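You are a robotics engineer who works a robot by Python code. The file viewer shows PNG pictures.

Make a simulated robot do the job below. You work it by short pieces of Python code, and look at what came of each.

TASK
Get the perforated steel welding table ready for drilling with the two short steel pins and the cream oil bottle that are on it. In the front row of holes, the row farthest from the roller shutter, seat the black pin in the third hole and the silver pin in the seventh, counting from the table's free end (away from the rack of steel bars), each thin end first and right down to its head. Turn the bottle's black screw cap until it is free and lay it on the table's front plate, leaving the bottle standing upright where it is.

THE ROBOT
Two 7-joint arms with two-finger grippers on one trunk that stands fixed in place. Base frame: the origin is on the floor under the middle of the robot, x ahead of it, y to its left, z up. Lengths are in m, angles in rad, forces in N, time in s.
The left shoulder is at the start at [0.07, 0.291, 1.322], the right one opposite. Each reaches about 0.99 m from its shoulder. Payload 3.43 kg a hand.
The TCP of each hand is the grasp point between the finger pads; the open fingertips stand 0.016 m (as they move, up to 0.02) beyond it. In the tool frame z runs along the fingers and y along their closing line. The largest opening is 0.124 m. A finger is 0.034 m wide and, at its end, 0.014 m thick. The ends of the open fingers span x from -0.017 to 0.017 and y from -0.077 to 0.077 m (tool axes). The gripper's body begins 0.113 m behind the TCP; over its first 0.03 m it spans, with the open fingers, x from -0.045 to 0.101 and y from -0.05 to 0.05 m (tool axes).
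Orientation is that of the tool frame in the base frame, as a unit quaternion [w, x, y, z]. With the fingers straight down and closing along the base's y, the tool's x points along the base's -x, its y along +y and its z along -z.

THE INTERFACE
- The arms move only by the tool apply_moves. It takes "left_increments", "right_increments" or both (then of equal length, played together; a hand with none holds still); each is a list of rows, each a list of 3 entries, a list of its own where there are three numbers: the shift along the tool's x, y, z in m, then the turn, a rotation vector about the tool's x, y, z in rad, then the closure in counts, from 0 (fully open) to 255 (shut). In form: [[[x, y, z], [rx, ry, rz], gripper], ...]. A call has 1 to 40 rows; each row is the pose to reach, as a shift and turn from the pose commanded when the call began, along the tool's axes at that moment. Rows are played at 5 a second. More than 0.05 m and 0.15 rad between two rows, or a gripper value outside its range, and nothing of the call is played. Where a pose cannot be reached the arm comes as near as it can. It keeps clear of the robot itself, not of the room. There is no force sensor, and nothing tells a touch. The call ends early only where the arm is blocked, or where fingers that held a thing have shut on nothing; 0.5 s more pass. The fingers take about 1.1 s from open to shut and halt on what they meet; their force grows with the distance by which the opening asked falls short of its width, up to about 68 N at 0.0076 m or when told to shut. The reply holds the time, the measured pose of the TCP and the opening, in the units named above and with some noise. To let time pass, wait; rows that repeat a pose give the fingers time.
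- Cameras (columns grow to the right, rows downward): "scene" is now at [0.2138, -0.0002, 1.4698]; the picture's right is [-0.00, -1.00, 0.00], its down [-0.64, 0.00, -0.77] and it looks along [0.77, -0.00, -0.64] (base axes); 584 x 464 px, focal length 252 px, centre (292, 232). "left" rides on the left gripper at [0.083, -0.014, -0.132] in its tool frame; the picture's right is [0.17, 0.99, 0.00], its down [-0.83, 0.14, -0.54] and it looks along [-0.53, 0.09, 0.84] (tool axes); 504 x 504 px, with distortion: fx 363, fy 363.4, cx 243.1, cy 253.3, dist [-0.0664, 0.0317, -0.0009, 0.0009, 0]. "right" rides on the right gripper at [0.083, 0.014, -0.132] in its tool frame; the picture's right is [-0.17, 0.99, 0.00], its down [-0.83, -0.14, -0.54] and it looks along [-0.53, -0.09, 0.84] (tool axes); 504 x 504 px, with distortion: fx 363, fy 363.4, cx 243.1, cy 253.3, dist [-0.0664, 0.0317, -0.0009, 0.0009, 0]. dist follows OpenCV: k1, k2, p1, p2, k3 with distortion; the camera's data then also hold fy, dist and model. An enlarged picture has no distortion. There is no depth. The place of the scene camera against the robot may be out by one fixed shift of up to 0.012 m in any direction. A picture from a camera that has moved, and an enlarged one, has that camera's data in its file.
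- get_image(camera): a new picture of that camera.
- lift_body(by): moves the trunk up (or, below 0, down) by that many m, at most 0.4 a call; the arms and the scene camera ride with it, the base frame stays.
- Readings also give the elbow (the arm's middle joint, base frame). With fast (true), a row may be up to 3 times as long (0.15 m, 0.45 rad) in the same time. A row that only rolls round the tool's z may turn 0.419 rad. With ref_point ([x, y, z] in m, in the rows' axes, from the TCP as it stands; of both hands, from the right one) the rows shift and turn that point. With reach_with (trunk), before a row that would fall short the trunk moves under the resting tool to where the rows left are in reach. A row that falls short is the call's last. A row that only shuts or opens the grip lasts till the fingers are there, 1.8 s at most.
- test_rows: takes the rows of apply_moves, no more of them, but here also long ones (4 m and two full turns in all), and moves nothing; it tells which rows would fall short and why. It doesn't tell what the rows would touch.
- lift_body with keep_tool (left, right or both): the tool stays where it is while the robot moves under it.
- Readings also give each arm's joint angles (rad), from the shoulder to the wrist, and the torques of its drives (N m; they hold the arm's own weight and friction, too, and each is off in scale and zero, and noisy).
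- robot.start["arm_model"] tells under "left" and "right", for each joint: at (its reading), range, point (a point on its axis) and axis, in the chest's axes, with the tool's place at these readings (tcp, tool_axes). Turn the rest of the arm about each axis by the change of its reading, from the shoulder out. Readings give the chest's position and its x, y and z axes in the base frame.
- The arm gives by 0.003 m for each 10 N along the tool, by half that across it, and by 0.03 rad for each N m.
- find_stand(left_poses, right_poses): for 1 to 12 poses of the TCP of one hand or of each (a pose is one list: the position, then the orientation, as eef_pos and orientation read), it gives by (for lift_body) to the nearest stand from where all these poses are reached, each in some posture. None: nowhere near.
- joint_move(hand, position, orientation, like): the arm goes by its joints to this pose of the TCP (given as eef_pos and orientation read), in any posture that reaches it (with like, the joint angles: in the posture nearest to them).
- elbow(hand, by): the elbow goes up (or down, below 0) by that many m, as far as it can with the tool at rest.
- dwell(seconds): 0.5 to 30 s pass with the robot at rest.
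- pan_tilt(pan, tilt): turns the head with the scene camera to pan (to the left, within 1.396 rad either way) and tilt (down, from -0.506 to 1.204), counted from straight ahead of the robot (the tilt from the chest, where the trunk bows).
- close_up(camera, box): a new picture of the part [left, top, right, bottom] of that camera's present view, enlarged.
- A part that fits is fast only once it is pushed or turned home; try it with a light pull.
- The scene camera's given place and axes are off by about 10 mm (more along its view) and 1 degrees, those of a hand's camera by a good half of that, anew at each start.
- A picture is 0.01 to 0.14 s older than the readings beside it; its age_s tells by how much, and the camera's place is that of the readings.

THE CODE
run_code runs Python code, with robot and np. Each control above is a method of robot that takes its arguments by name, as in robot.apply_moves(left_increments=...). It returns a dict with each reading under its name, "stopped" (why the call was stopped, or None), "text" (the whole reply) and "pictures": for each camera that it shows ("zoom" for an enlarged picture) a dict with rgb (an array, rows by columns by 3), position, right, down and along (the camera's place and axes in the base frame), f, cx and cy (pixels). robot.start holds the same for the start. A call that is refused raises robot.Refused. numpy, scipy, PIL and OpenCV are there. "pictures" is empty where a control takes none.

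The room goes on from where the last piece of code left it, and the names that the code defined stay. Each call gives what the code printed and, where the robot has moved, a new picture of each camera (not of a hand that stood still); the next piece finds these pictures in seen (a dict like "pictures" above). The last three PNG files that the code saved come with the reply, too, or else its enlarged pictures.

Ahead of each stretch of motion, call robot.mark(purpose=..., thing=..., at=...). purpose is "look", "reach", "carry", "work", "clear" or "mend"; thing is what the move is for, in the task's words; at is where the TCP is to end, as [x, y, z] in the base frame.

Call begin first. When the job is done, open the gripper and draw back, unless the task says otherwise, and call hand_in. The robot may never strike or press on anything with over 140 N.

Request:
begin()

```text
The code runs in /workdir/runs/start0.
t: 0.0
left_eef_pos: [0.4953, 0.132, 1.3163]
left_orientation: [0.0, 0.0, 1.0, -0.001]
left_gripper_width: 0.1237
left_joint angles: [2.901, 0.265, -1.909, 1.648, -1.459, 0.841, 2.848]
left_joint torques: [20.91, 0.99, 7.14, -5.63, -0.18, -0.04, -0.43]
left_elbow: [0.3183, 0.3633, 1.6124]
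right_eef_pos: [0.5046, -0.2521, 1.2776]
right_orientation: [0.0, 0.0, 1.0, 0.001]
right_gripper_width: 0.124
right_joint angles: [2.897, 0.524, -2.026, 1.798, -1.459, 0.733, 2.707]
right_joint torques: [17.37, -3.05, 6.36, -5.22, 0.07, 0.05, 0.09]
right_elbow: [0.2987, -0.4609, 1.579]
trunk travel left (down, up): [-0.476, 0.114]
chest position: [0.0523, -0.0012, 1.3301]
chest axes: [[0.9047, 0.0002, -0.4261], [-0.0002, 1.0, 0.0], [0.4261, 0.0001, 0.9047]]
head pan, tilt: [-0.002, 0.688]
at 0 s; pictures: scene, right, left
```

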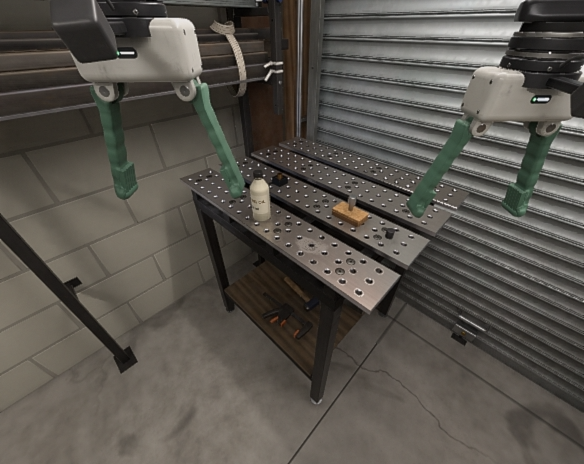

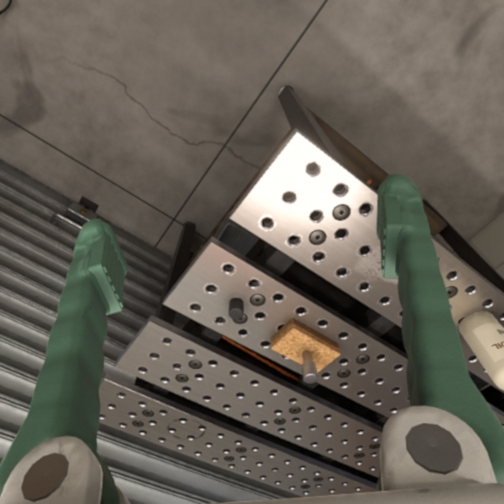

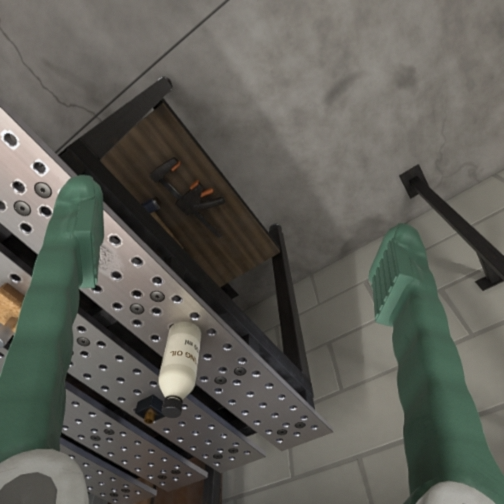

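```python
import numpy as np, cv2
from PIL import Image
print(robot.start.keys())
for k,v in robot.start['pictures'].items():
    print(k,{a:(b if a!='rgb' else b.shape) for a,b in v.items()})
print(robot.start['arm_model'])
r=robot.close_up(camera='scene',box=[170,120,470,330])
z=r['pictures']['zoom']; print({a:(b if a!='rgb' else b.shape) for a,b in z.items()})
Image.fromarray(z['rgb']).save('a.png')
r=robot.close_up(camera='scene',box=[310,180,430,300])
Image.fromarray(r['pictures']['zoom']['rgb']).save('b.png')
r=robot.close_up(camera='right',box=[170,120,420,400])
Image.fromarray(r['pictures']['zoom']['rgb']).save('c.png')
print(r['text'])
```

```text
dict_keys(['stopped', 'text', 't', 'left_eef_pos', 'left_orientation', 'left_gripper_width', 'left_joint angles', 'left_joint torques', 'left_elbow', 'right_eef_pos', 'right_orientation', 'right_gripper_width', 'right_joint angles', 'right_joint torques', 'right_elbow', 'trunk travel left (down, up)', 'chest position', 'chest axes', 'head pan, tilt', 'pictures', 'arm_model'])
scene {'position': array([ 2.1380e-01, -2.0000e-04,  1.4698e+00]), 'right': array([-0.0024, -1.    ,  0.    ]), 'down': array([-0.635 ,  0.0015, -0.7725]), 'along': array([ 0.7725, -0.0019, -0.635 ]), 'f': 251.5, 'cx': 292.0, 'cy': 232.0, 'age_s': 0.138, 'rgb': (464, 584, 3)}
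right {'position': array([ 0.4204, -0.2383,  1.4066]), 'right': array([ 1.652e-01,  9.862e-01, -4.000e-04]), 'down': array([ 0.8304, -0.1389,  0.5397]), 'along': array([ 0.5322, -0.0895, -0.8419]), 'f': 363.0, 'cx': 243.1, 'cy': 253.3, 'fy': 363.4, 'dist': array([-0.0664,  0.0317, -0.0009,  0.0009,  0.    ]), 'model': 'radial', 'age_s': 0.124, 'rgb': (504, 504, 3)}
left {'position': array([0.4133, 0.1178, 1.446 ]), 'right': array([-1.674e-01,  9.859e-01,  4.000e-04]), 'down': array([0.83  , 0.1407, 0.5397]), 'along': array([ 0.532 ,  0.0908, -0.8418]), 'f': 363.0, 'cx': 243.1, 'cy': 253.3, 'fy': 363.4, 'dist': array([-0.0664,  0.0317, -0.0009,  0.0009,  0.    ]), 'model': 'radial', 'age_s': 0.135, 'rgb': (504, 504, 3)}
{'left': {'at': [2.90056, 0.26581, -1.90852, 1.64759, -1.45997, 0.84212, 2.84908], 'range': [[-1.15192, 2.96706], [-0.40143, 2.56563], [-2.56563, 2.56563], [0.03491, 2.51327], [-1.46608, 1.46608], [-2.00713, 2.00713], [-3.00197, 3.00197]], 'point': [[0.02, 0.2161, 0.0], [0.02, 0.291, 0.0], [0.0466, 0.3213, 0.1082], [0.1209, 0.3628, 0.3657], [0.2288, 0.1139, 0.4207], [0.3034, 0.1312, 0.3967], [0.3268, 0.1312, 0.347]], 'axis': [[0.0, -1.0, 0.0], [-0.9711, 0.0, 0.2387], [-0.2303, -0.2627, -0.937], [0.8954, 0.3197, -0.3098], [-0.2589, -0.1921, -0.9466], [-0.2609, 0.9575, -0.123], [-0.4262, 0.0001, 0.9047]], 'slides': [False, False, False, False, False, False, False], 'tcp': [0.4078, 0.1312, 0.1751], 'tool_axes': [[-0.9047, -0.0001, -0.4262], [-0.0001, 1.0, -0.0001], [0.4262, -0.0001, -0.9047]]}, 'right': {'at': [2.89672, 0.5243, -2.02598, 1.79717, -1.45997, 0.73304, 2.70631], 'range': [[-1.15192, 2.96706], [-0.40143, 2.56563], [-2.56563, 2.56563], [0.03491, 2.51327], [-1.46608, 1.46608], [-2.00713, 2.00713], [-3.00197, 3.00197]], 'point': [[0.02, -0.216, 0.0],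 [0.02, -0.291, 0.0], [0.0442, -0.3488, 0.097], [0.1179, -0.4586, 0.3338], [0.2589, -0.2295, 0.3989], [0.3283, -0.2521, 0.3657], [0.3518, -0.2521, 0.316]], 'axis': [[0.0, -1.0, 0.0], [0.9702, 0.0, -0.2424], [0.2098, -0.5006, 0.8399], [-0.8181, 0.3805, 0.4312], [0.3246, -0.3133, 0.8924], [0.3813, 0.9068, 0.1797], [0.4261, 0.0001, -0.9047]], 'slides': [False, False, False, False, False, False, False], 'tcp': [0.4327, -0.2521, 0.1441], 'tool_axes': [[-0.9047, -0.0002, -0.4261], [-0.0002, 1.0, 0.0], [0.4261, 0.0001, -0.9047]]}}
{'position': array([ 2.1380e-01, -2.0000e-04,  1.4698e+00]), 'right': array([-0.0024, -1.    ,  0.    ]), 'down': array([-0.635 ,  0.0015, -0.7725]), 'along': array([ 0.7725, -0.0019, -0.635 ]), 'f': 489.6, 'cx': 237.5, 'cy': 245.6, 'age_s': 0.138, 'rgb': (464, 584, 3)}
1.76 times; it has an f, cx and cy of its own
at 0 s; pictures: a.png, b.png, c.png
```

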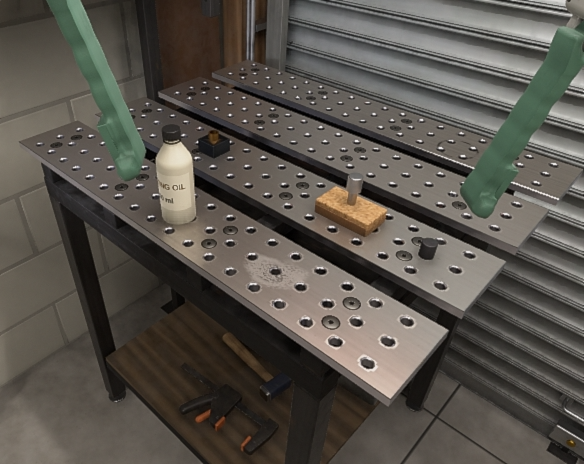

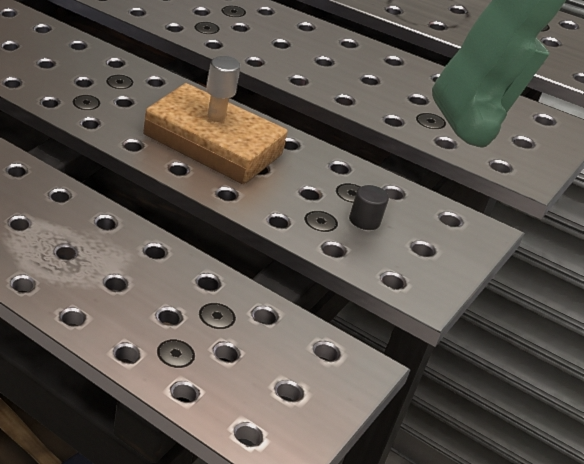

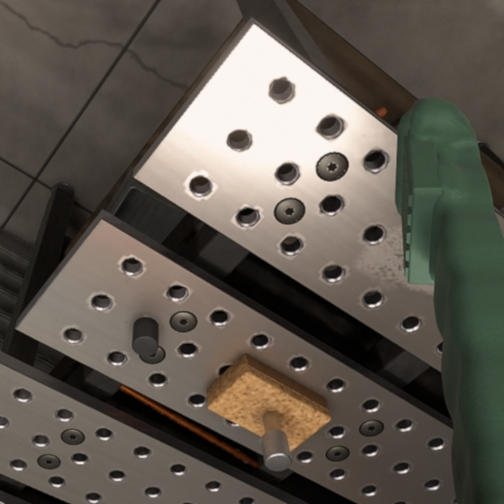

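```python
Z={}
def zoom(cam,box,name,save=True):
    r=robot.close_up(camera=cam,box=box)
    z=r['pictures']['zoom']; Z[name]=z
    if save: Image.fromarray(z['rgb']).resize((z['rgb'].shape[1]*2,z['rgb'].shape[0]*2),Image.BICUBIC).save(name+'.png')
    return z
zoom('scene',[320,180,417,257],'s_pins')
zoom('scene',[215,155,312,232],'s_bottle')
zoom('right',[215,280,345,410],'r_pins')
```

```text
at 0 s; pictures: s_pins.png, s_bottle.png, r_pins.png
```

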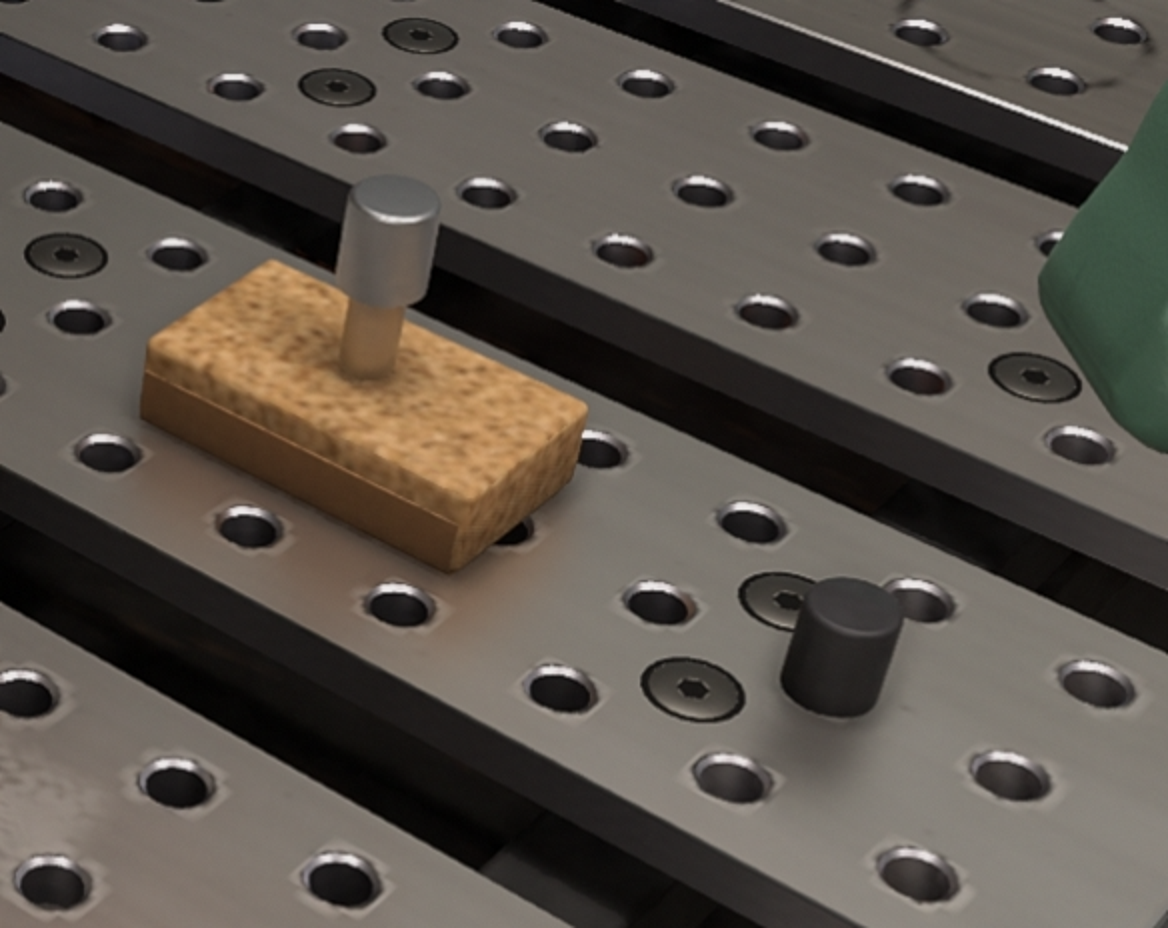

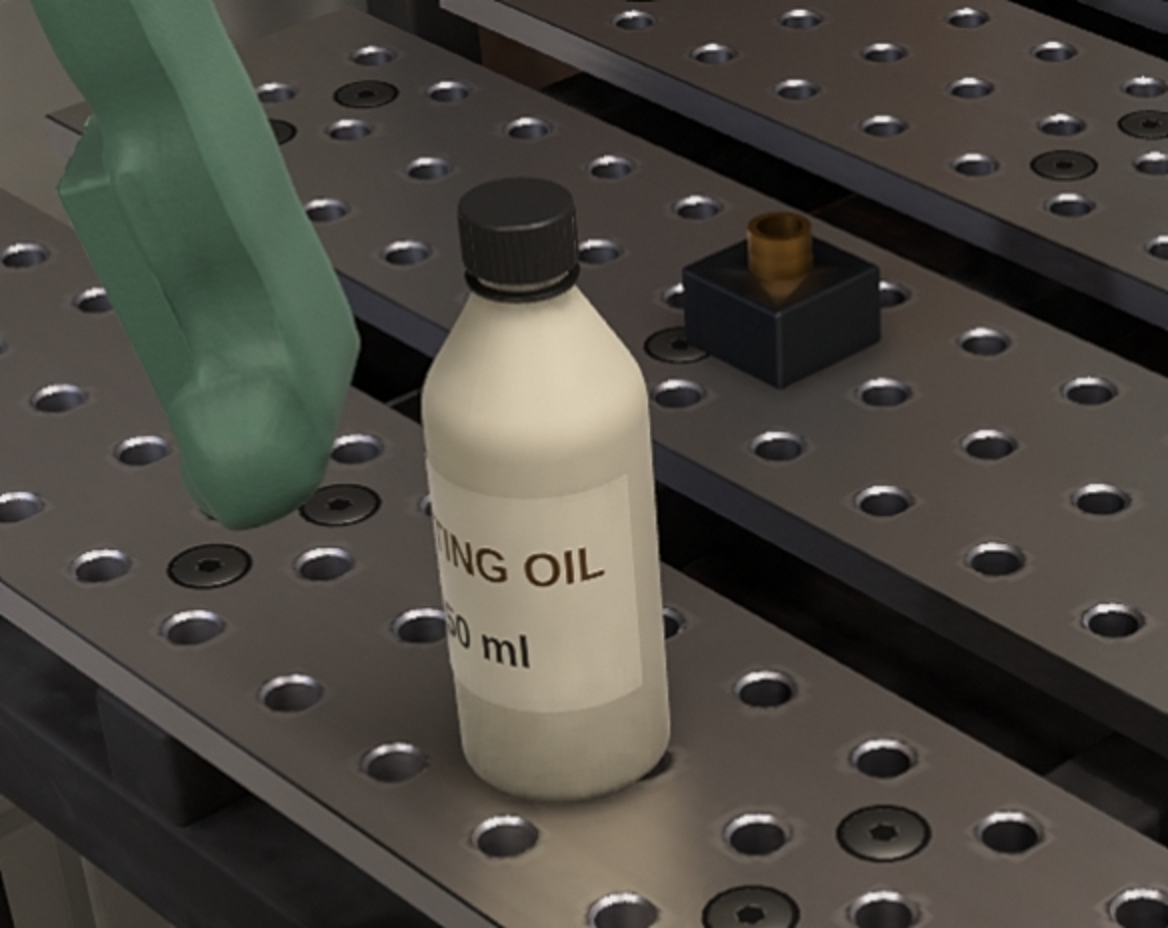

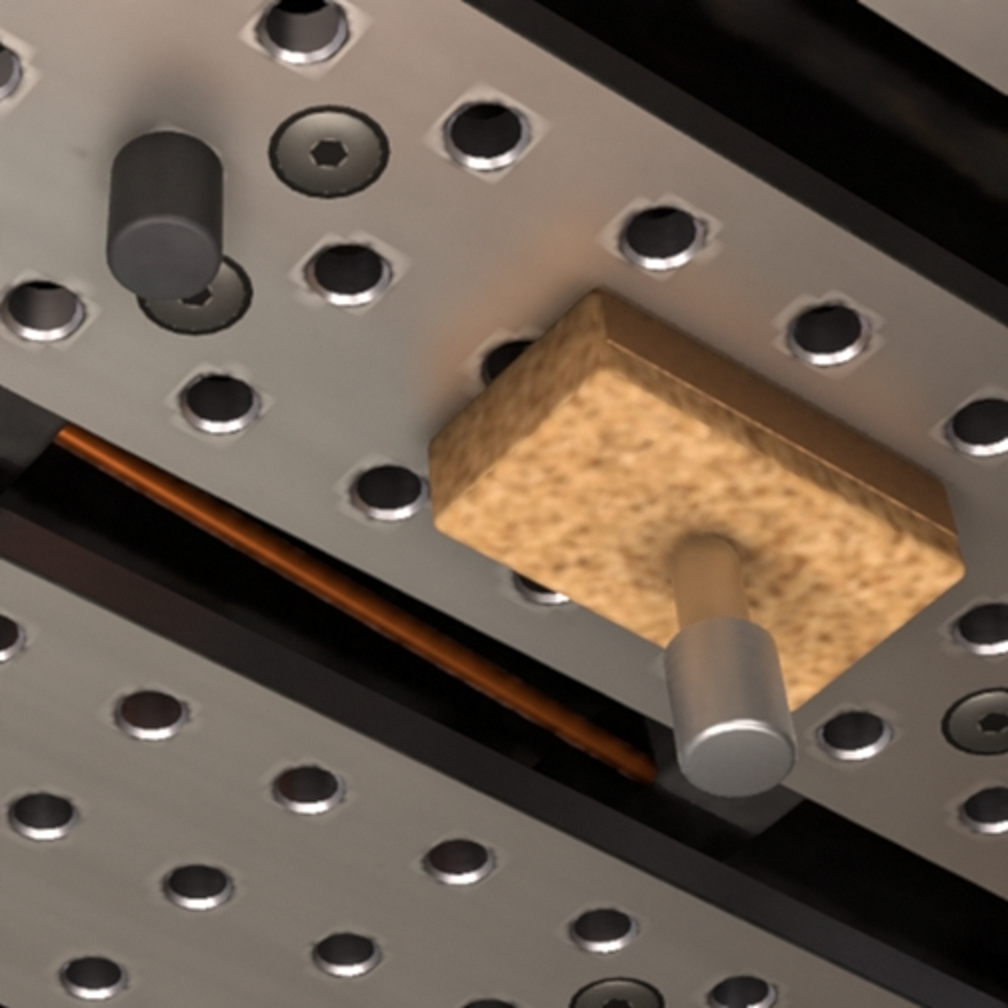

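```python
zoom('scene',[260,205,410,324],'s_front')
zoom('left',[120,305,240,425],'l_bottle')
zoom('right',[220,120,400,300],'r_front')
```

```text
at 0 s; pictures: s_front.png, l_bottle.png, r_front.png
```

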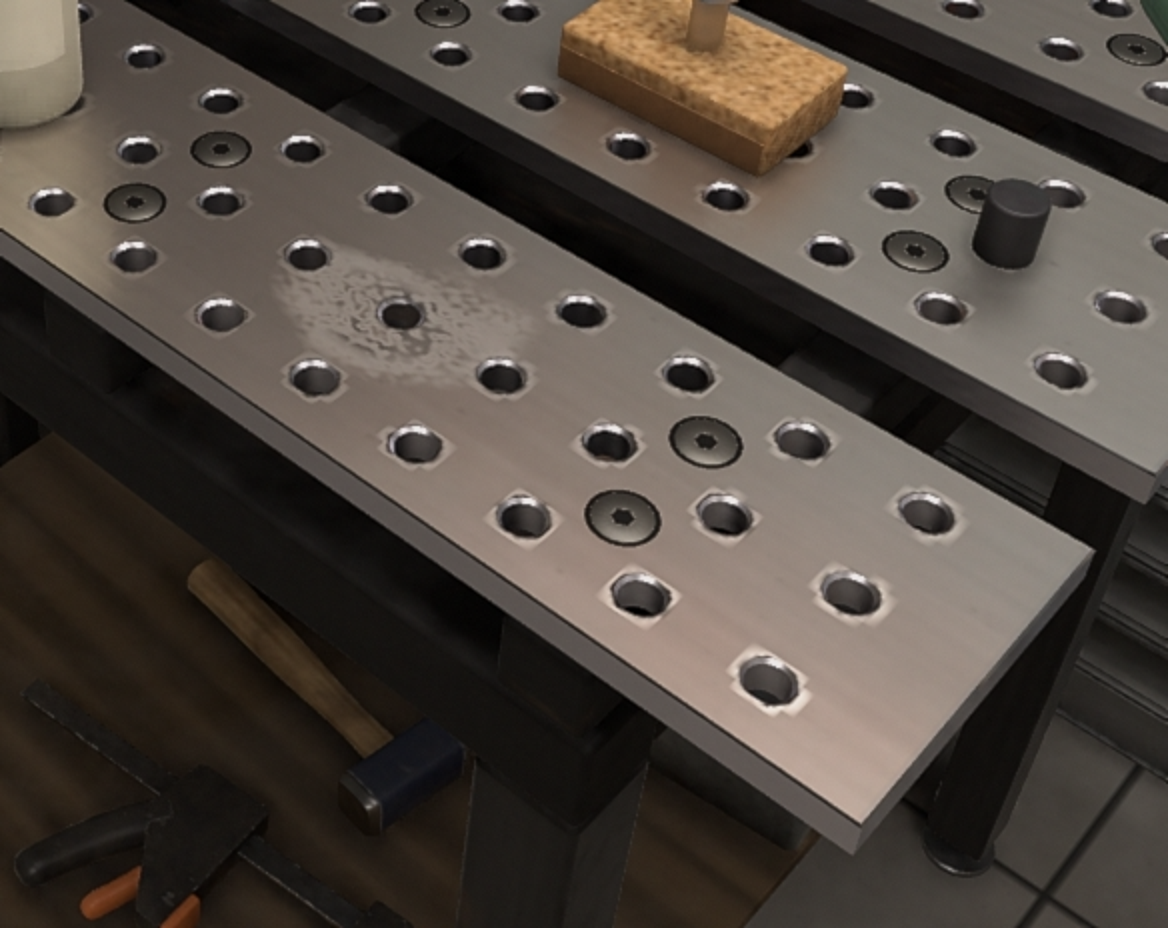

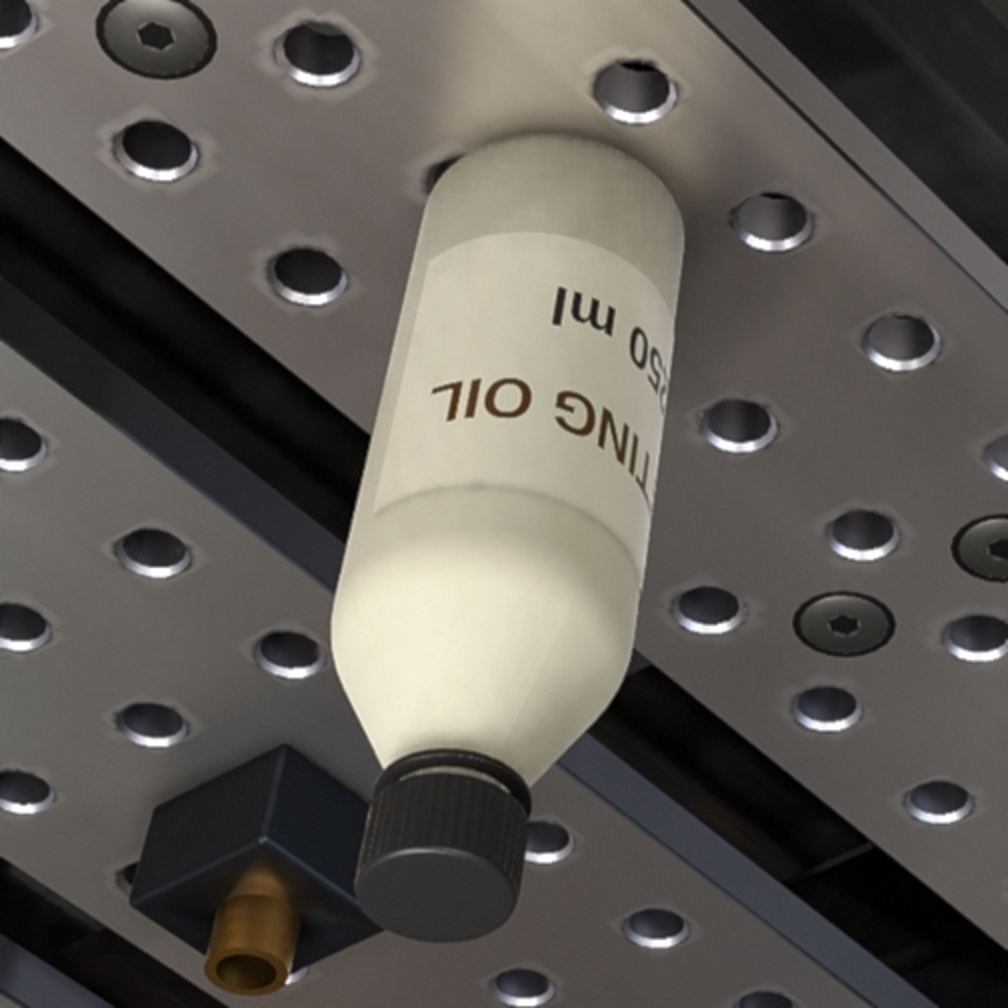

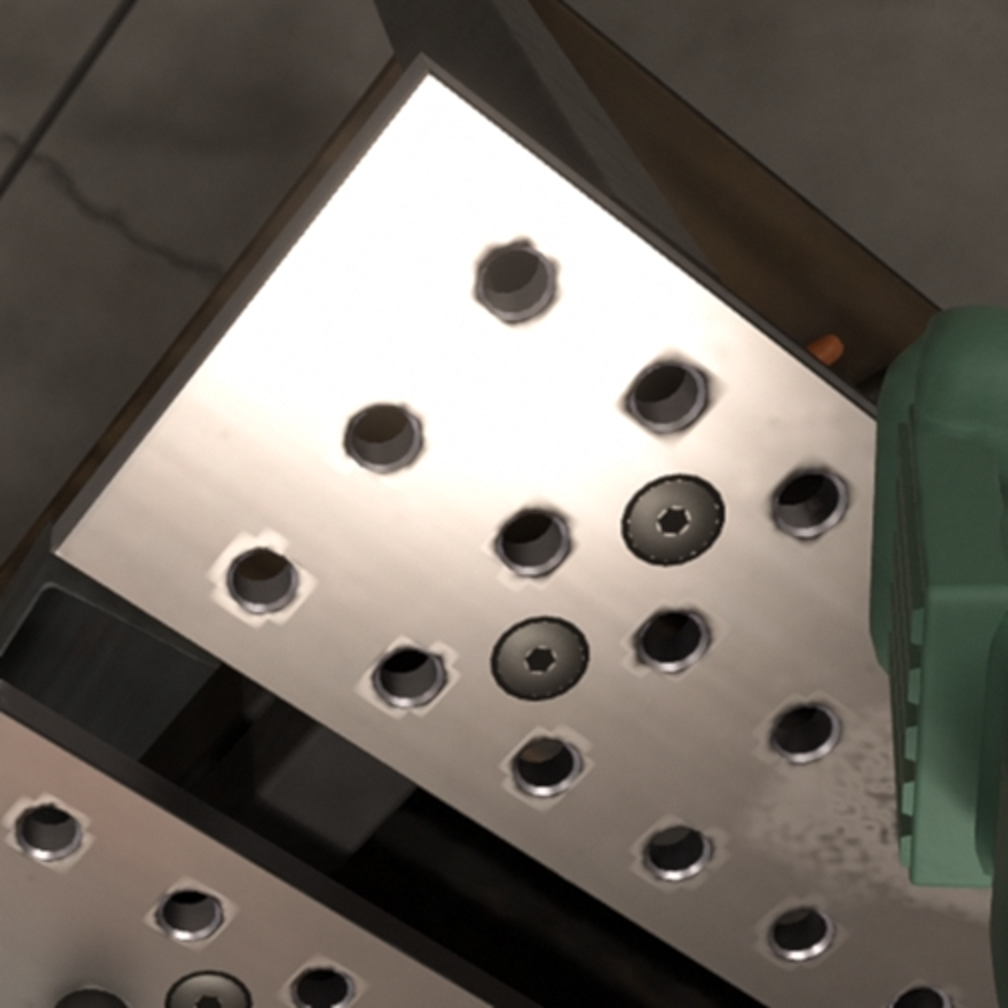

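```python
from scipy.spatial.transform import Rotation as Rot
from scipy.optimize import least_squares
np.set_printoptions(precision=4,suppress=True,linewidth=150)
def camR(c):
    M=np.array([c['right'],c['down'],c['along']]).T
    U,S,Vt=np.linalg.svd(M); return U@Vt
def ray(c,u,v):
    fy=c.get('fy',c['f'])
    if c.get('dist') is not None:
        K=np.array([[c['f'],0,c['cx']],[0,fy,c['cy']],[0,0,1]])
        x,y=cv2.undistortPoints(np.array([[[u,v]]],float),K,np.array(c['dist']))[0,0]
    else:
        x,y=(u-c['cx'])/c['f'],(v-c['cy'])/fy
    d=camR(c)@np.array([x,y,1]); return np.array(c['position']),d/np.linalg.norm(d)
def tri(rs):
    A=np.zeros((3,3));b=np.zeros(3)
    for o,d in rs:
        P=np.eye(3)-np.outer(d,d);A+=P;b+=P@o
    p=np.linalg.solve(A,b)
    return p,[np.linalg.norm(np.cross(p-o,d)) for o,d in rs]
def r2(n,u,v): return ray(Z[n],u/2,v/2)
for n in Z: print(n,{a:b for a,b in Z[n].items() if a in('f','fy','cx','cy','dist')})
sf={(0,1):(768,682),(0,2):(641,595),(0,3):(524,518),(0,4):(416,445),(0,5):(315,377),(0,6):(221,314),(0,7):(134,257),(0,8):(51,201),
(1,1):(851,594),(1,2):(724,514),(1,3):(608,442),(1,4):(501,375),(1,5):(401,313),(1,6):(308,255),(1,7):(220,201),(1,8):(139,149),
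(2,1):(927,513),(2,2):(802,440),(2,3):(688,373),(2,4):(581,311),(2,5):(482,253),(2,6):(388,199),(2,7):(302,149),(2,8):(220,100),(2,9):(144,56)}
rf={(0,1):(517,281),(0,2):(668,395),(0,3):(809,501),(1,1):(384,436),(1,2):(533,541),(1,3):(673,639),(1,4):(804,732),(2,1):(263,580),(2,2):(408,676),(2,3):(546,766),(2,4):(677,852),(2,5):(801,933)}
for k in rf: print(k,tri([r2('s_front',*sf[k]),r2('r_front',*rf[k])]))
print('black top',tri([r2('s_pins',853,604),r2('r_pins',163,258)]))
print('silver top',tri([r2('s_pins',394,198),r2('r_pins',737,760)]))
print('cap top',tri([r2('s_bottle',517,203),r2('l_bottle',436,895)]))
```

```text
s_pins {'f': 1514.2, 'cx': -168.6, 'cy': 313.3}
s_bottle {'f': 1514.2, 'cx': 463.6, 'cy': 463.8}
r_pins {'f': 1381.2, 'cx': 109.4, 'cy': -101.8}
s_front {'f': 979.2, 'cx': 124.6, 'cy': 105.5}
l_bottle {'f': 1480.7, 'cx': 514.9, 'cy': -211.0}
r_front {'f': 1000.3, 'cx': 64.3, 'cy': 373.3}
(0, 1) (array([ 0.6002, -0.1714,  0.9502]), [np.float64(0.005540012112712436), np.float64(0.005540012112712422)])
(0, 2) (array([ 0.6363, -0.1363,  0.9488]), [np.float64(0.005942398322610409), np.float64(0.005942398322610425)])
(0, 3) (array([ 0.6728, -0.101 ,  0.9461]), [np.float64(0.005993957025461863), np.float64(0.005993957025461727)])
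(1, 1) (array([ 0.6341, -0.2062,  0.9521]), [np.float64(0.005989322352482259), np.float64(0.005989322352482403)])
(1, 2) (array([ 0.6712, -0.1711,  0.9495]), [np.float64(0.006488793885364388), np.float64(0.006488793885364259)])
(1, 3) (array([ 0.7081, -0.1358,  0.9468]), [np.float64(0.006589687858629178), np.float64(0.006589687858629257)])
(1, 4) (array([ 0.7454, -0.1005,  0.9443]), [np.float64(0.006624242697898935), np.float64(0.0066242426978989155)])
(2, 1) (array([ 0.6683, -0.2407,  0.9537]), [np.float64(0.006220948171743511), np.float64(0.006220948171743518)])
(2, 2) (array([ 0.7061, -0.2062,  0.9498]), [np.float64(0.006781635147587193), np.float64(0.006781635147587172)])
(2, 3) (array([ 0.743 , -0.1712,  0.9475]), [np.float64(0.006910598001823655), np.float64(0.006910598001823831)])
(2, 4) (array([ 0.7808, -0.1357,  0.9446]), [np.float64(0.0068687352632164685), np.float64(0.006868735263216318)])
(2, 5) (array([ 0.818 , -0.0999,  0.9428]), [np.float64(0.006788455725870166), np.float64(0.006788455725870275)])
black top (array([ 0.8102, -0.3105,  0.9779]), [np.float64(0.007963572520171146), np.float64(0.00796357252017121)])
silver top (array([ 0.9336, -0.2075,  1.0223]), [np.float64(0.007705037671341407), np.float64(0.007705037671341718)])
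cap top (array([0.8795, 0.0957, 1.1457]), [np.float64(2.3637937691311314e-05), np.float64(2.3637937691596896e-05)])
at 0 s; pictures: none, as the robot has not moved
```

```python
sb={(0,8):(622,913),(0,9):(505,836),(0,10):(394,762),(0,11):(291,692),(0,12):(193,627),(0,13):(102,565),(1,8):(757,833),(1,7):(883,913),(2,7):(1009,832),(2,8):(883,758),(2,9):(764,689),(1,12):(324,563),(1,14):(141,450),(1,15):(58,398),(2,13):(356,448)}
lb={(1,8):(321,55),(2,8):(156,150),(2,9):(308,276),(0,9):(635,92),(0,10):(772,221),(0,11):(902,342),(1,11):(738,425),(1,12):(862,534),(2,12):(708,610),(2,13):(826,709),(1,13):(978,637),(2,14):(939,801)}
sp={(3,1):(918,873),(4,1):(1010,774),(5,1):(1096,683),(3,2):(733,777),(3,3):(560,688),(4,3):(658,602),(5,3):(751,521),(3,4):(400,603),(3,5):(249,526),(3,6):(107,452),(2,4):(341,879),(2,5):(177,782),(1,5):(53,880)}
rp={(3,2):(303,30),(3,3):(487,135),(3,4):(662,237),(3,5):(828,334),(4,3):(349,274),(5,2):(43,311),(5,3):(220,403),(5,4):(388,492)}
CAM={'s':'scene','r':'right','l':'left'}
OBS=[]
for n,d in [('s_front',sf),('r_front',rf),('s_bottle',sb),('l_bottle',lb),('s_pins',sp),('r_pins',rp)]:
    Z[n]['cam']=CAM[n[0]]
    for k,(u,v) in d.items(): OBS.append((n,k,u/2,v/2))
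CI={'scene':0,'right':1,'left':2}
# params: x,y,z,yaw,pitch,plate pitch, 3x6 cams
def tabpt(P,k):
    r,c=k; pl=int(np.floor((r+0.25)/3))
    a=(c-1)*P[4]; b=(r-3*pl)*P[4]+pl*P[5]
    return tab2w(P,a,b)
def tab2w(P,a,b,h=0):
    ea=np.array([np.cos(P[3]),np.sin(P[3]),0]); eb=np.array([np.sin(P[3]),-np.cos(P[3]),0])
    return P[:3]+np.multiply.outer(a,ea)+np.multiply.outer(b,eb)+np.array([0,0,h])
def pose(P,c):
    e=P[6+6*CI[c['cam']]:12+6*CI[c['cam']]]
    if 'R0' not in c: c['R0']=camR(c)
    R=c['R0']
    return np.array(c['position'])+R@e[:3],R@Rot.from_rotvec(e[3:]).as_matrix()
def proj(P,c,X,po=None):
    o,R=pose(P,c) if po is None else po
    q=(X-o)@R; x=q[...,0]/q[...,2]; y=q[...,1]/q[...,2]
    if c.get('dist') is not None:
        k1,k2,p1,p2,k3=c['dist']; rr=x*x+y*y; g=1+k1*rr+k2*rr*rr
        x,y=x*g+2*p1*x*y+p2*(rr+2*x*x),y*g+p1*(rr+2*y*y)+2*p2*x*y
    return np.stack([c['f']*x+c['cx'],c.get('fy',c['f'])*y+c['cy']],-1)
SIG=np.array([.008,.008,.012,.015,.015,.015]+[.005,.005,.007,.009,.009,.009]*2)
def res(P,pp=0.002):
    r=[(proj(P,Z[n],tabpt(P,k))-[u,v])/0.6 for n,k,u,v in OBS]
    return np.concatenate(r+[P[6:24]/SIG,[(P[4]-0.05)/pp]])
P0=np.r_[0.6,-0.171,0.95,0.78,0.05,0.2,np.zeros(18)]
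for pp in (0.01,1e-5):
    s=least_squares(res,P0,args=(pp,),x_scale=0.01); P=s.x
    sd=np.sqrt(np.diag(np.linalg.inv(s.jac.T@s.jac)))
    print(P[:6],sd[:6]);print(P[6:].reshape(3,6));print(np.std(s.fun[:-19])*0.6)
def cray(P,c,u,v):
    o0,d=ray(c,u,v); o,R=pose(P,c); return o,R@(c['R0'].T@d)
def c2(n,u,v): return cray(P,Z[n],u/2,v/2)
print('black top',tri([c2('s_pins',853,604),c2('r_pins',163,258)]),tabpt(P,(4,2)))
print('silver top',tri([c2('s_pins',394,198),c2('r_pins',737,760)]))
print('cap top',tri([c2('s_bottle',517,203),c2('l_bottle',436,895)]))
print(tabpt(P,(0,3)),tabpt(P,(0,7)))
```

```text
[ 0.5985 -0.1768  0.9409  0.7916  0.05    0.1998] [0.0056 0.0043 0.0104 0.0056 0.001  0.0038]
[[-0.0179 -0.0108 -0.0008 -0.0244  0.0263  0.0076]
 [-0.0028  0.0021 -0.0012  0.0019  0.0011 -0.0097]
 [-0.0033 -0.0062  0.0039 -0.005   0.0064  0.0009]]
11.3785251491789
[ 0.5986 -0.1769  0.9409  0.7916  0.05    0.1999] [0.0038 0.0035 0.0042 0.0056 0.     0.0002]
[[-0.0179 -0.0108 -0.0008 -0.0244  0.0263  0.0076]
 [-0.0029  0.0021 -0.0012  0.0019  0.0011 -0.0097]
 [-0.0033 -0.0062  0.0039 -0.005   0.0064  0.0009]]
11.378525049798114
black top (array([ 0.8139, -0.3168,  0.9674]), [np.float64(0.0016866647401018986), np.float64(0.0016866647401019897)]) [ 0.8115 -0.3169  0.9409]
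silver top (array([ 0.9266, -0.2101,  1.0208]), [np.float64(0.0015494713552145522), np.float64(0.0015494713552146135)])
cap top (array([0.8939, 0.0947, 1.1305]), [np.float64(0.00038660699695361873), np.float64(0.0003866069969538305)])
[ 0.6688 -0.1057  0.9409] [0.8094 0.0366 0.9409]
at 0 s; pictures: none, as the robot has not moved
```

```python
for n,k,u,v in OBS:
    e=proj(P,Z[n],tabpt(P,k))-[u,v]
    if np.abs(e).max()>6: print(n,k,e)
```

```text
s_front (0, 1) [11.7249  4.7197]
s_front (0, 2) [11.384   5.9007]
s_front (0, 3) [10.7468  5.1997]
s_front (0, 4) [9.8119 5.2843]
s_front (0, 5) [9.1467 5.3678]
s_front (0, 6) [8.3761 5.2015]
s_front (0, 7) [7.1731 4.0687]
s_front (0, 8) [6.7514 4.2796]
s_front (1, 1) [8.7816 4.3266]
s_front (1, 2) [9.5809 5.3318]
s_front (1, 3) [9.3214 5.0991]
s_front (1, 4) [8.5474 4.8451]
s_front (1, 5) [7.8636 4.3238]
s_front (1, 6) [6.9249 3.8207]
s_front (1, 7) [6.4296 3.1482]
s_front (2, 1) [6.2614 3.9763]
s_front (2, 2) [7.2216 4.4246]
s_front (2, 3) [6.8788 4.3317]
s_front (2, 4) [6.8178 3.9542]
s_front (2, 5) [6.1763 3.58  ]
s_front (2, 6) [6.1371 3.0232]
s_bottle (0, 8) [9.7955 6.1859]
s_bottle (0, 9) [7.3809 4.3067]
s_bottle (1, 8) [7.8    4.2197]
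s_bottle (1, 7) [9.4655 4.4364]
s_bottle (2, 7) [7.5336 3.1412]
s_bottle (2, 8) [6.143  2.4195]
s_pins (2, 4) [-72.0154 -42.7672]
s_pins (2, 5) [-67.5523 -39.6904]
s_pins (1, 5) [-65.571  -41.1493]
at 0 s; pictures: none, as the robot has not moved
```

```python
fix={(2,4):(2,3),(2,5):(2,4),(1,5):(1,4)}
OBS=[(n,fix.get(k,k) if n=='s_pins' else k,u,v) for n,k,u,v in OBS]
for pp in (0.01,1e-5):
    s=least_squares(res,P0,args=(pp,),x_scale=0.01); P=s.x
    sd=np.sqrt(np.diag(np.linalg.inv(s.jac.T@s.jac)))
    print(P[:6],sd[:6]);print(P[6:].reshape(3,6));print(sd[6:].reshape(3,6));print(np.std(s.fun[:-19])*0.6)
print('black top',tri([c2('s_pins',853,604),c2('r_pins',163,258)]),tabpt(P,(4,2)))
print('silver top',tri([c2('s_pins',394,198),c2('r_pins',737,760)]))
print('cap top',tri([c2('s_bottle',517,203),c2('l_bottle',436,895)]))
print('block corner top',tri([c2('s_pins',586,405),c2('r_pins',437,523)]),tri([c2('s_pins',465,503),c2('r_pins',603,366)]),tri([c2('s_pins',148,343),c2('r_pins',962,572)]))
print('block corner bottom',tri([c2('s_pins',452,573),c2('r_pins',597,288)]))
print(tabpt(P,(0,3)),tabpt(P,(0,7)))
```

```text
[ 0.6    -0.1739  0.9438  0.7858  0.0501  0.2005] [0.0056 0.0042 0.0104 0.0056 0.001  0.0039]
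[[ 0.003   0.0072  0.0003 -0.001   0.0047  0.0069]
 [ 0.0013  0.0041 -0.0048  0.0016 -0.0026 -0.0048]
 [ 0.0003 -0.0016  0.0028 -0.0057  0.0039  0.0055]]
[[0.0037 0.0039 0.0054 0.0009 0.0044 0.0036]
 [0.0047 0.0035 0.0047 0.002  0.0036 0.0048]
 [0.0044 0.0036 0.0047 0.002  0.0039 0.0049]]
0.33328776108430574
[ 0.5995 -0.1737  0.9448  0.7858  0.05    0.2001] [0.0038 0.0035 0.0042 0.0056 0.     0.0002]
[[ 0.0031  0.007   0.0006 -0.001   0.0047  0.0069]
 [ 0.0017  0.004  -0.0049  0.0016 -0.0026 -0.0048]
 [ 0.     -0.0017  0.0028 -0.0057  0.0038  0.0055]]
[[0.0035 0.0035 0.0045 0.0009 0.0044 0.0036]
 [0.0034 0.0035 0.0046 0.002  0.0036 0.0048]
 [0.0035 0.0035 0.0046 0.002  0.0039 0.0049]]
0.33331859228602506
black top (array([ 0.8127, -0.3154,  0.9712]), [np.float64(0.00029347471874706924), np.float64(0.0002934747187469332)]) [ 0.8118 -0.3151  0.9448]
silver top (array([ 0.9212, -0.2096,  1.0276]), [np.float64(7.498692512616256e-05), np.float64(7.498692512610172e-05)])
cap top (array([0.9263, 0.0947, 1.1152]), [np.float64(0.0003545065561629676), np.float64(0.00035450655616291844)])
block corner top (array([ 0.8999, -0.2676,  0.9726]), [np.float64(0.00021660004249836055), np.float64(0.00021660004249863838)]) (array([ 0.8614, -0.226 ,  0.9682]), [np.float64(9.884742682096895e-06), np.float64(9.884742682062475e-06)]) (array([ 0.9373, -0.1501,  0.9699]), [np.float64(0.0003270451036792793), np.float64(0.00032704510367915075)])
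block corner bottom (array([ 0.8572, -0.2249,  0.9476]), [np.float64(0.00025608345303283384), np.float64(0.0002560834530328356)])
[ 0.6702 -0.1029  0.9448] [0.8116 0.0385 0.9448]
at 0 s; pictures: none, as the robot has not moved
```

```python
def onz(r,z): o,d=r; return o+d*(z-o[2])/d[2]
def axdist(r,c):  # closest approach of ray to vertical axis at c: signed distance, height
    o,d=r; t=((c[:2]-o[:2])@d[:2])/(d[:2]@d[:2]); p=o+t*d
    return round(float(np.cross(np.r_[d[:2],0]/np.linalg.norm(d[:2]),np.r_[p[:2]-c[:2],0])[2]),4),round(float(p[2]),4)
zt=P[2]
bp=tabpt(P,(4,2))
print('black',axdist(c2('r_pins',108,230),bp),axdist(c2('r_pins',223,220),bp))
sv=np.array([0.9212,-0.2096,1.0276])
print('silver head',axdist(c2('r_pins',664,665),sv),axdist(c2('r_pins',777,650),sv),'shaft',axdist(c2('r_pins',671,575),sv),axdist(c2('r_pins',740,560),sv))
print('silver head s',axdist(c2('s_pins',336,280),sv),axdist(c2('s_pins',428,287),sv),'shaft',axdist(c2('s_pins',339,365),sv),axdist(c2('s_pins',396,370),sv))
# bottle
f=onz(c2('s_bottle',568,801),zt); f2=onz(c2('l_bottle',560,132),zt); print('bottle front',f,f2)
bc=f+np.array([0.027,0.003,0])
for p in [(461,740),(669,730),(423,410),(648,400),(459,205),(575,200),(464,265),(578,255),(467,280),(580,275)]:
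    print(p,axdist(c2('s_bottle',*p),bc))
for p in [(426,200),(684,235),(333,620),(634,650),(356,890),(520,895)]:
    print(p,axdist(c2('l_bottle',*p),bc))
print('drill block',onz(c2('s_bottle',781,386),zt),onz(c2('s_bottle',686,335),zt),onz(c2('s_bottle',880,335),zt))
def Rdown(yaw): # fingers down; yaw 0 = start
    return Rot.from_euler('z',yaw)*Rot.from_quat([0,1,0,0])
def q4(R): q=R.as_quat(); return [float(q[3]),float(q[0]),float(q[1]),float(q[2])]
def Rq(q): return Rot.from_quat([q[1],q[2],q[3],q[0]])
for name,p in [('black',[.812,-.315,.965]),('silver',[.921,-.21,1.02]),('h3',[.67,-.103,.965]),('h7',[.812,.039,.965]),('cap',[.92,.095,1.11])]:
    for yaw in (0,np.pi/2,np.pi,-np.pi/2):
        r=robot.find_stand(right_poses=[p+q4(Rdown(yaw))]); print(name,round(yaw,2),r['text'])
```

```text
black (-0.0123, 0.964) (0.0123, 0.9597)
silver head (-0.0119, 1.0007) (0.013, 1.001) shaft (-0.0071, 0.9758) (0.0089, 0.9744)
silver head s (0.0118, 0.9991) (-0.0133, 1.0011) shaft (0.0071, 0.9711) (-0.0088, 0.9723)
bottle front [0.898  0.0928 0.9448] [0.8973 0.0935 0.9448]
(461, 740) (0.0296, 0.9507)
(669, 730) (-0.0303, 0.9478)
(423, 410) (0.0289, 1.0587)
(648, 400) (-0.0309, 1.0567)
(459, 205) (0.0136, 1.1161)
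(575, 200) (-0.0158, 1.1154)
(464, 265) (0.014, 1.0994)
(578, 255) (-0.0154, 1.1)
(467, 280) (0.0136, 1.0951)
(580, 275) (-0.0155, 1.0943)
(426, 200) (-0.0312, 0.9466)
(684, 235) (0.0289, 0.9456)
(333, 620) (-0.0307, 1.062)
(634, 650) (0.0293, 1.0599)
(356, 890) (-0.0158, 1.1176)
(520, 895) (0.014, 1.1147)
drill block [1.1342 0.0387 0.9448] [1.1709 0.0733 0.9448] [1.1699 0.0046 0.9448]
black 0 by: None
black 1.57 by: None
black 3.14 by: None
black -1.57 by: None
silver 0 by: None
silver 1.57 by: None
silver 3.14 by: None
silver -1.57 by: None
h3 0 by: -0.2
h3 1.57 by: -0.2
h3 3.14 by: -0.2
h3 -1.57 by: -0.2
h7 0 by: None
h7 1.57 by: None
h7 3.14 by: None
h7 -1.57 by: None
cap 0 by: None
cap 1.57 by: None
cap 3.14 by: None
cap -1.57 by: None
at 0 s; pictures: scene
```

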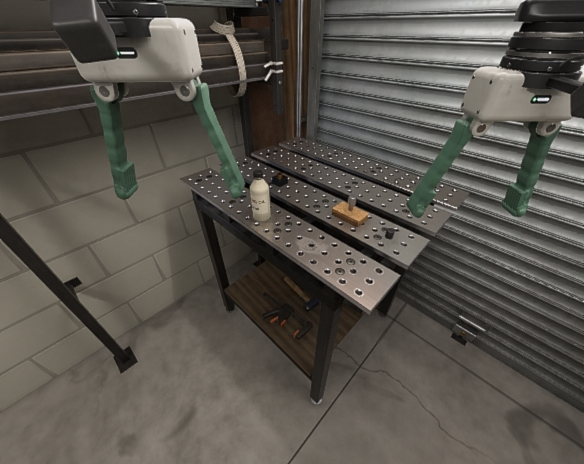

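```python
AM=robot.start['arm_model']
for h in AM:
    for k in ('at','range','point','axis','tcp','tool_axes'): AM[h][k]=np.array(AM[h][k],float)
def chest(st): 
    M=np.array(st['chest axes']).T; U,S,Vt=np.linalg.svd(M)
    return np.array(st['chest position']),U@Vt
def rotm(a,t):
    a=a/np.linalg.norm(a); K=np.array([[0,-a[2],a[1]],[a[2],0,-a[0]],[-a[1],a[0],0]]); return np.eye(3)+np.sin(t)*K+(1-np.cos(t))*K@K
def fk(h,q,ch,full=False):
    m=AM[h]; R=ch[1].copy(); t=ch[0].copy(); pts=[];axs=[]
    for i in range(7):
        pts.append(R@m['point'][i]+t); axs.append(R@m['axis'][i])
        Ri=rotm(m['axis'][i],q[i]-m['at'][i]); ti=m['point'][i]-Ri@m['point'][i]
        t=R@ti+t; R=R@Ri
    p=R@m['tcp']+t; Rt=R@m['tool_axes'].T
    return (p,Rt,np.array(pts),np.array(axs)) if full else (p,Rt)
S=robot.start; CH0=chest(S)
for h in ('left','right'):
    p,R,pts,axs=fk(h,S[h+'_joint angles'],CH0,True); print(p,R,pts,np.linalg.norm(np.diff(np.r_[pts,[p]],axis=0),axis=1),sep='\n')
def Rtool(az,tilt,roll=0):
    # fingers point to azimuth az, leaning tilt from straight down; roll 0: camera under the hand, pi: camera on top
    return Rot.from_euler('z',az)*Rot.from_euler('y',-tilt)*Rot.from_quat([0,1,0,0])*Rot.from_euler('z',roll)
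D=np.pi/180
for name,p in [('black',[.812,-.315,.96]),('silver',[.921,-.21,1.015]),('h3',[.67,-.103,.96]),('h7',[.812,.039,.96]),('cap',[.927,.095,1.108])]:
    for h,sy in (('right',-.291),('left',.291)):
        az=np.arctan2(p[1]-sy,p[0]-.07); out=[]
        for tilt in (0,10,20,30,40,50,60,75,90):
            r=robot.find_stand(**{h+'_poses':[p+q4(Rtool(az,tilt*D))]}); out.append((tilt,r['by']))
        print(name,h,round(az/D),out)
```

```text
[0.496  0.1299 1.3146]
[[-1.0001  0.0019  0.0015]
 [ 0.0019  1.      0.0008]
 [-0.0015  0.0009 -1.0001]]
[[0.0703 0.2149 1.3216]
 [0.0703 0.2898 1.3216]
 [0.1405 0.32   1.4082]
 [0.3173 0.3614 1.6096]
 [0.4383 0.1124 1.6131]
 [0.4956 0.1297 1.5596]
 [0.4957 0.1298 1.5047]]
[0.0749 0.1155 0.2712 0.2768 0.0803 0.0549 0.19  ]
[ 0.5051 -0.2529  1.276 ]
[[-1.     -0.0011  0.0003]
 [-0.0012  1.      0.    ]
 [-0.0003  0.     -1.    ]]
[[ 0.0704 -0.2172  1.3216]
 [ 0.0705 -0.2922  1.3216]
 [ 0.1337 -0.35    1.3991]
 [ 0.3012 -0.4596  1.582 ]
 [ 0.4563 -0.2304  1.5806]
 [ 0.505  -0.2529  1.521 ]
 [ 0.5051 -0.2529  1.466 ]]
[0.075  0.1155 0.2712 0.2768 0.0802 0.055  0.19  ]
black right -2 [(0, None), (10, -0.3), (20, -0.3), (30, -0.2), (40, -0.1), (50, 0.0), (60, 0.0), (75, 0.0), (90, -0.1)]
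black left -39 [(0, None), (10, None), (20, None), (30, None), (40, None), (50, None), (60, None), (75, None), (90, -0.2)]
silver right 5 [(0, None), (10, None), (20, None), (30, -0.2), (40, -0.2), (50, -0.3), (60, -0.3), (75, -0.2), (90, -0.2)]
silver left -30 [(0, None), (10, None), (20, None), (30, None), (40, None), (50, None), (60, None), (75, None), (90, -0.3)]
h3 right 17 [(0, -0.2), (10, 0.0), (20, 0.0), (30, 0.0), (40, 0.0), (50, 0.0), (60, 0.0), (75, 0.0), (90, 0.0)]
h3 left -33 [(0, None), (10, None), (20, -0.2), (30, -0.1), (40, 0.0), (50, 0.0), (60, 0.0), (75, 0.0), (90, 0.0)]
h7 right 24 [(0, None), (10, None), (20, None), (30, -0.1), (40, -0.3), (50, -0.2), (60, -0.1), (75, -0.1), (90, -0.2)]
h7 left -19 [(0, None), (10, None), (20, -0.3), (30, -0.3), (40, -0.2), (50, -0.1), (60, -0.1), (75, -0.1), (90, -0.1)]
cap right 24 [(0, None), (10, None), (20, None), (30, None), (40, None), (50, None), (60, None), (75, -0.3), (90, -0.3)]
cap left -13 [(0, None), (10, None), (20, None), (30, None), (40, None), (50, -0.1), (60, -0.2), (75, -0.3), (90, -0.2)]
at 0 s; pictures: scene
```

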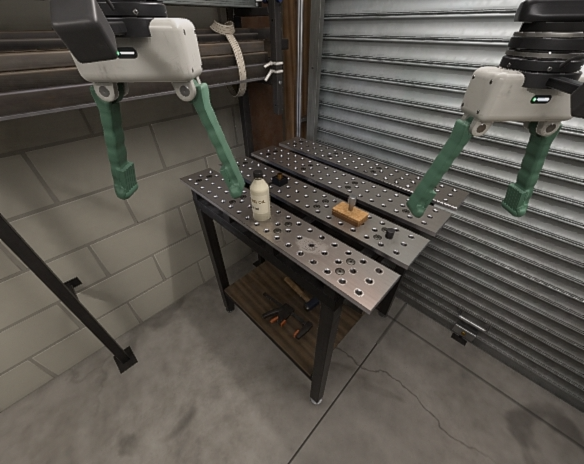

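```python
for z in (1.32,1.22,1.12,1.02,0.92):
    out=[]
    for x in (1.0,1.02,1.04,1.05,1.06,1.07,1.08,1.10,1.12):
        r=robot.find_stand(right_poses=[[x,-.291,z]+q4(Rtool(0,90*D,np.pi))]); out.append((x,r['by']))
    print(z,out)
def ik(h,p,R,q0,ch,w=0.002):
    m=AM[h]; Rm=R.as_matrix(); lo=m['range'][:,0]+0.02; hi=m['range'][:,1]-0.02
    q0=np.clip(q0,lo+1e-4,hi-1e-4)
    def f(q):
        pp,RR=fk(h,q,ch); E=RR@Rm.T
        return np.r_[pp-p,0.25*Rot.from_matrix(E).as_rotvec(),w*(q-q0)]
    def J(q):
        pp,RR,pts,axs=fk(h,q,ch,True)
        return np.r_[np.cross(axs,pp-pts).T,0.25*axs.T,w*np.eye(7)]
    s=least_squares(f,q0,J,bounds=(lo,hi),max_nfev=60)
    return s.x,np.linalg.norm(s.fun[:6])
```

```text
1.32 [(1.0, -0.1), (1.02, -0.1), (1.04, None), (1.05, None), (1.06, None), (1.07, None), (1.08, None), (1.1, None), (1.12, None)]
1.22 [(1.0, -0.2), (1.02, -0.2), (1.04, -0.2), (1.05, -0.2), (1.06, None), (1.07, None), (1.08, None), (1.1, None), (1.12, None)]
1.12 [(1.0, -0.3), (1.02, -0.3), (1.04, -0.3), (1.05, -0.3), (1.06, -0.4), (1.07, -0.4), (1.08, -0.4), (1.1, None), (1.12, None)]
1.02 [(1.0, -0.4), (1.02, -0.4), (1.04, -0.4), (1.05, -0.4), (1.06, -0.4), (1.07, -0.4), (1.08, -0.4), (1.1, -0.4), (1.12, None)]
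0.92 [(1.0, -0.4), (1.02, -0.4), (1.04, -0.4), (1.05, -0.4), (1.06, -0.4), (1.07, -0.4), (1.08, -0.4), (1.1, -0.4), (1.12, None)]
at 0 s; pictures: scene
```

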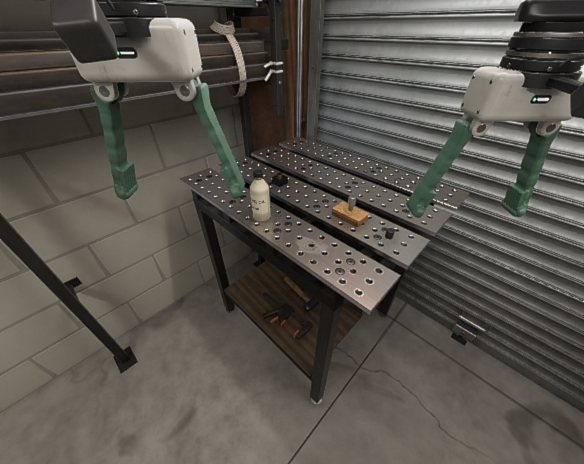

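```python
def rectify(c,a0,a1,b0,b1,s=0.0002,h=0,po=None):
    A,B=np.meshgrid(np.arange(a1,a0,-s),np.arange(b1,b0,-s))
    uv=proj(P,c,tab2w(P,A,B,h),po).astype(np.float32)-0.5
    return cv2.remap(c['rgb'],uv[...,0],uv[...,1],cv2.INTER_CUBIC)
Image.fromarray(np.vstack([rectify(Z['s_front'],-.02,.22,-.02,.07),rectify(Z['r_pins'],.03,.27,.18,.27)[:,:1200]])).save('a.png')
zoom('scene',[340,190,372,216],'s_sil')
zoom('right',[290,340,335,385],'r_sil')
```

```text
at 0 s; pictures: a.png, s_sil.png, r_sil.png
```

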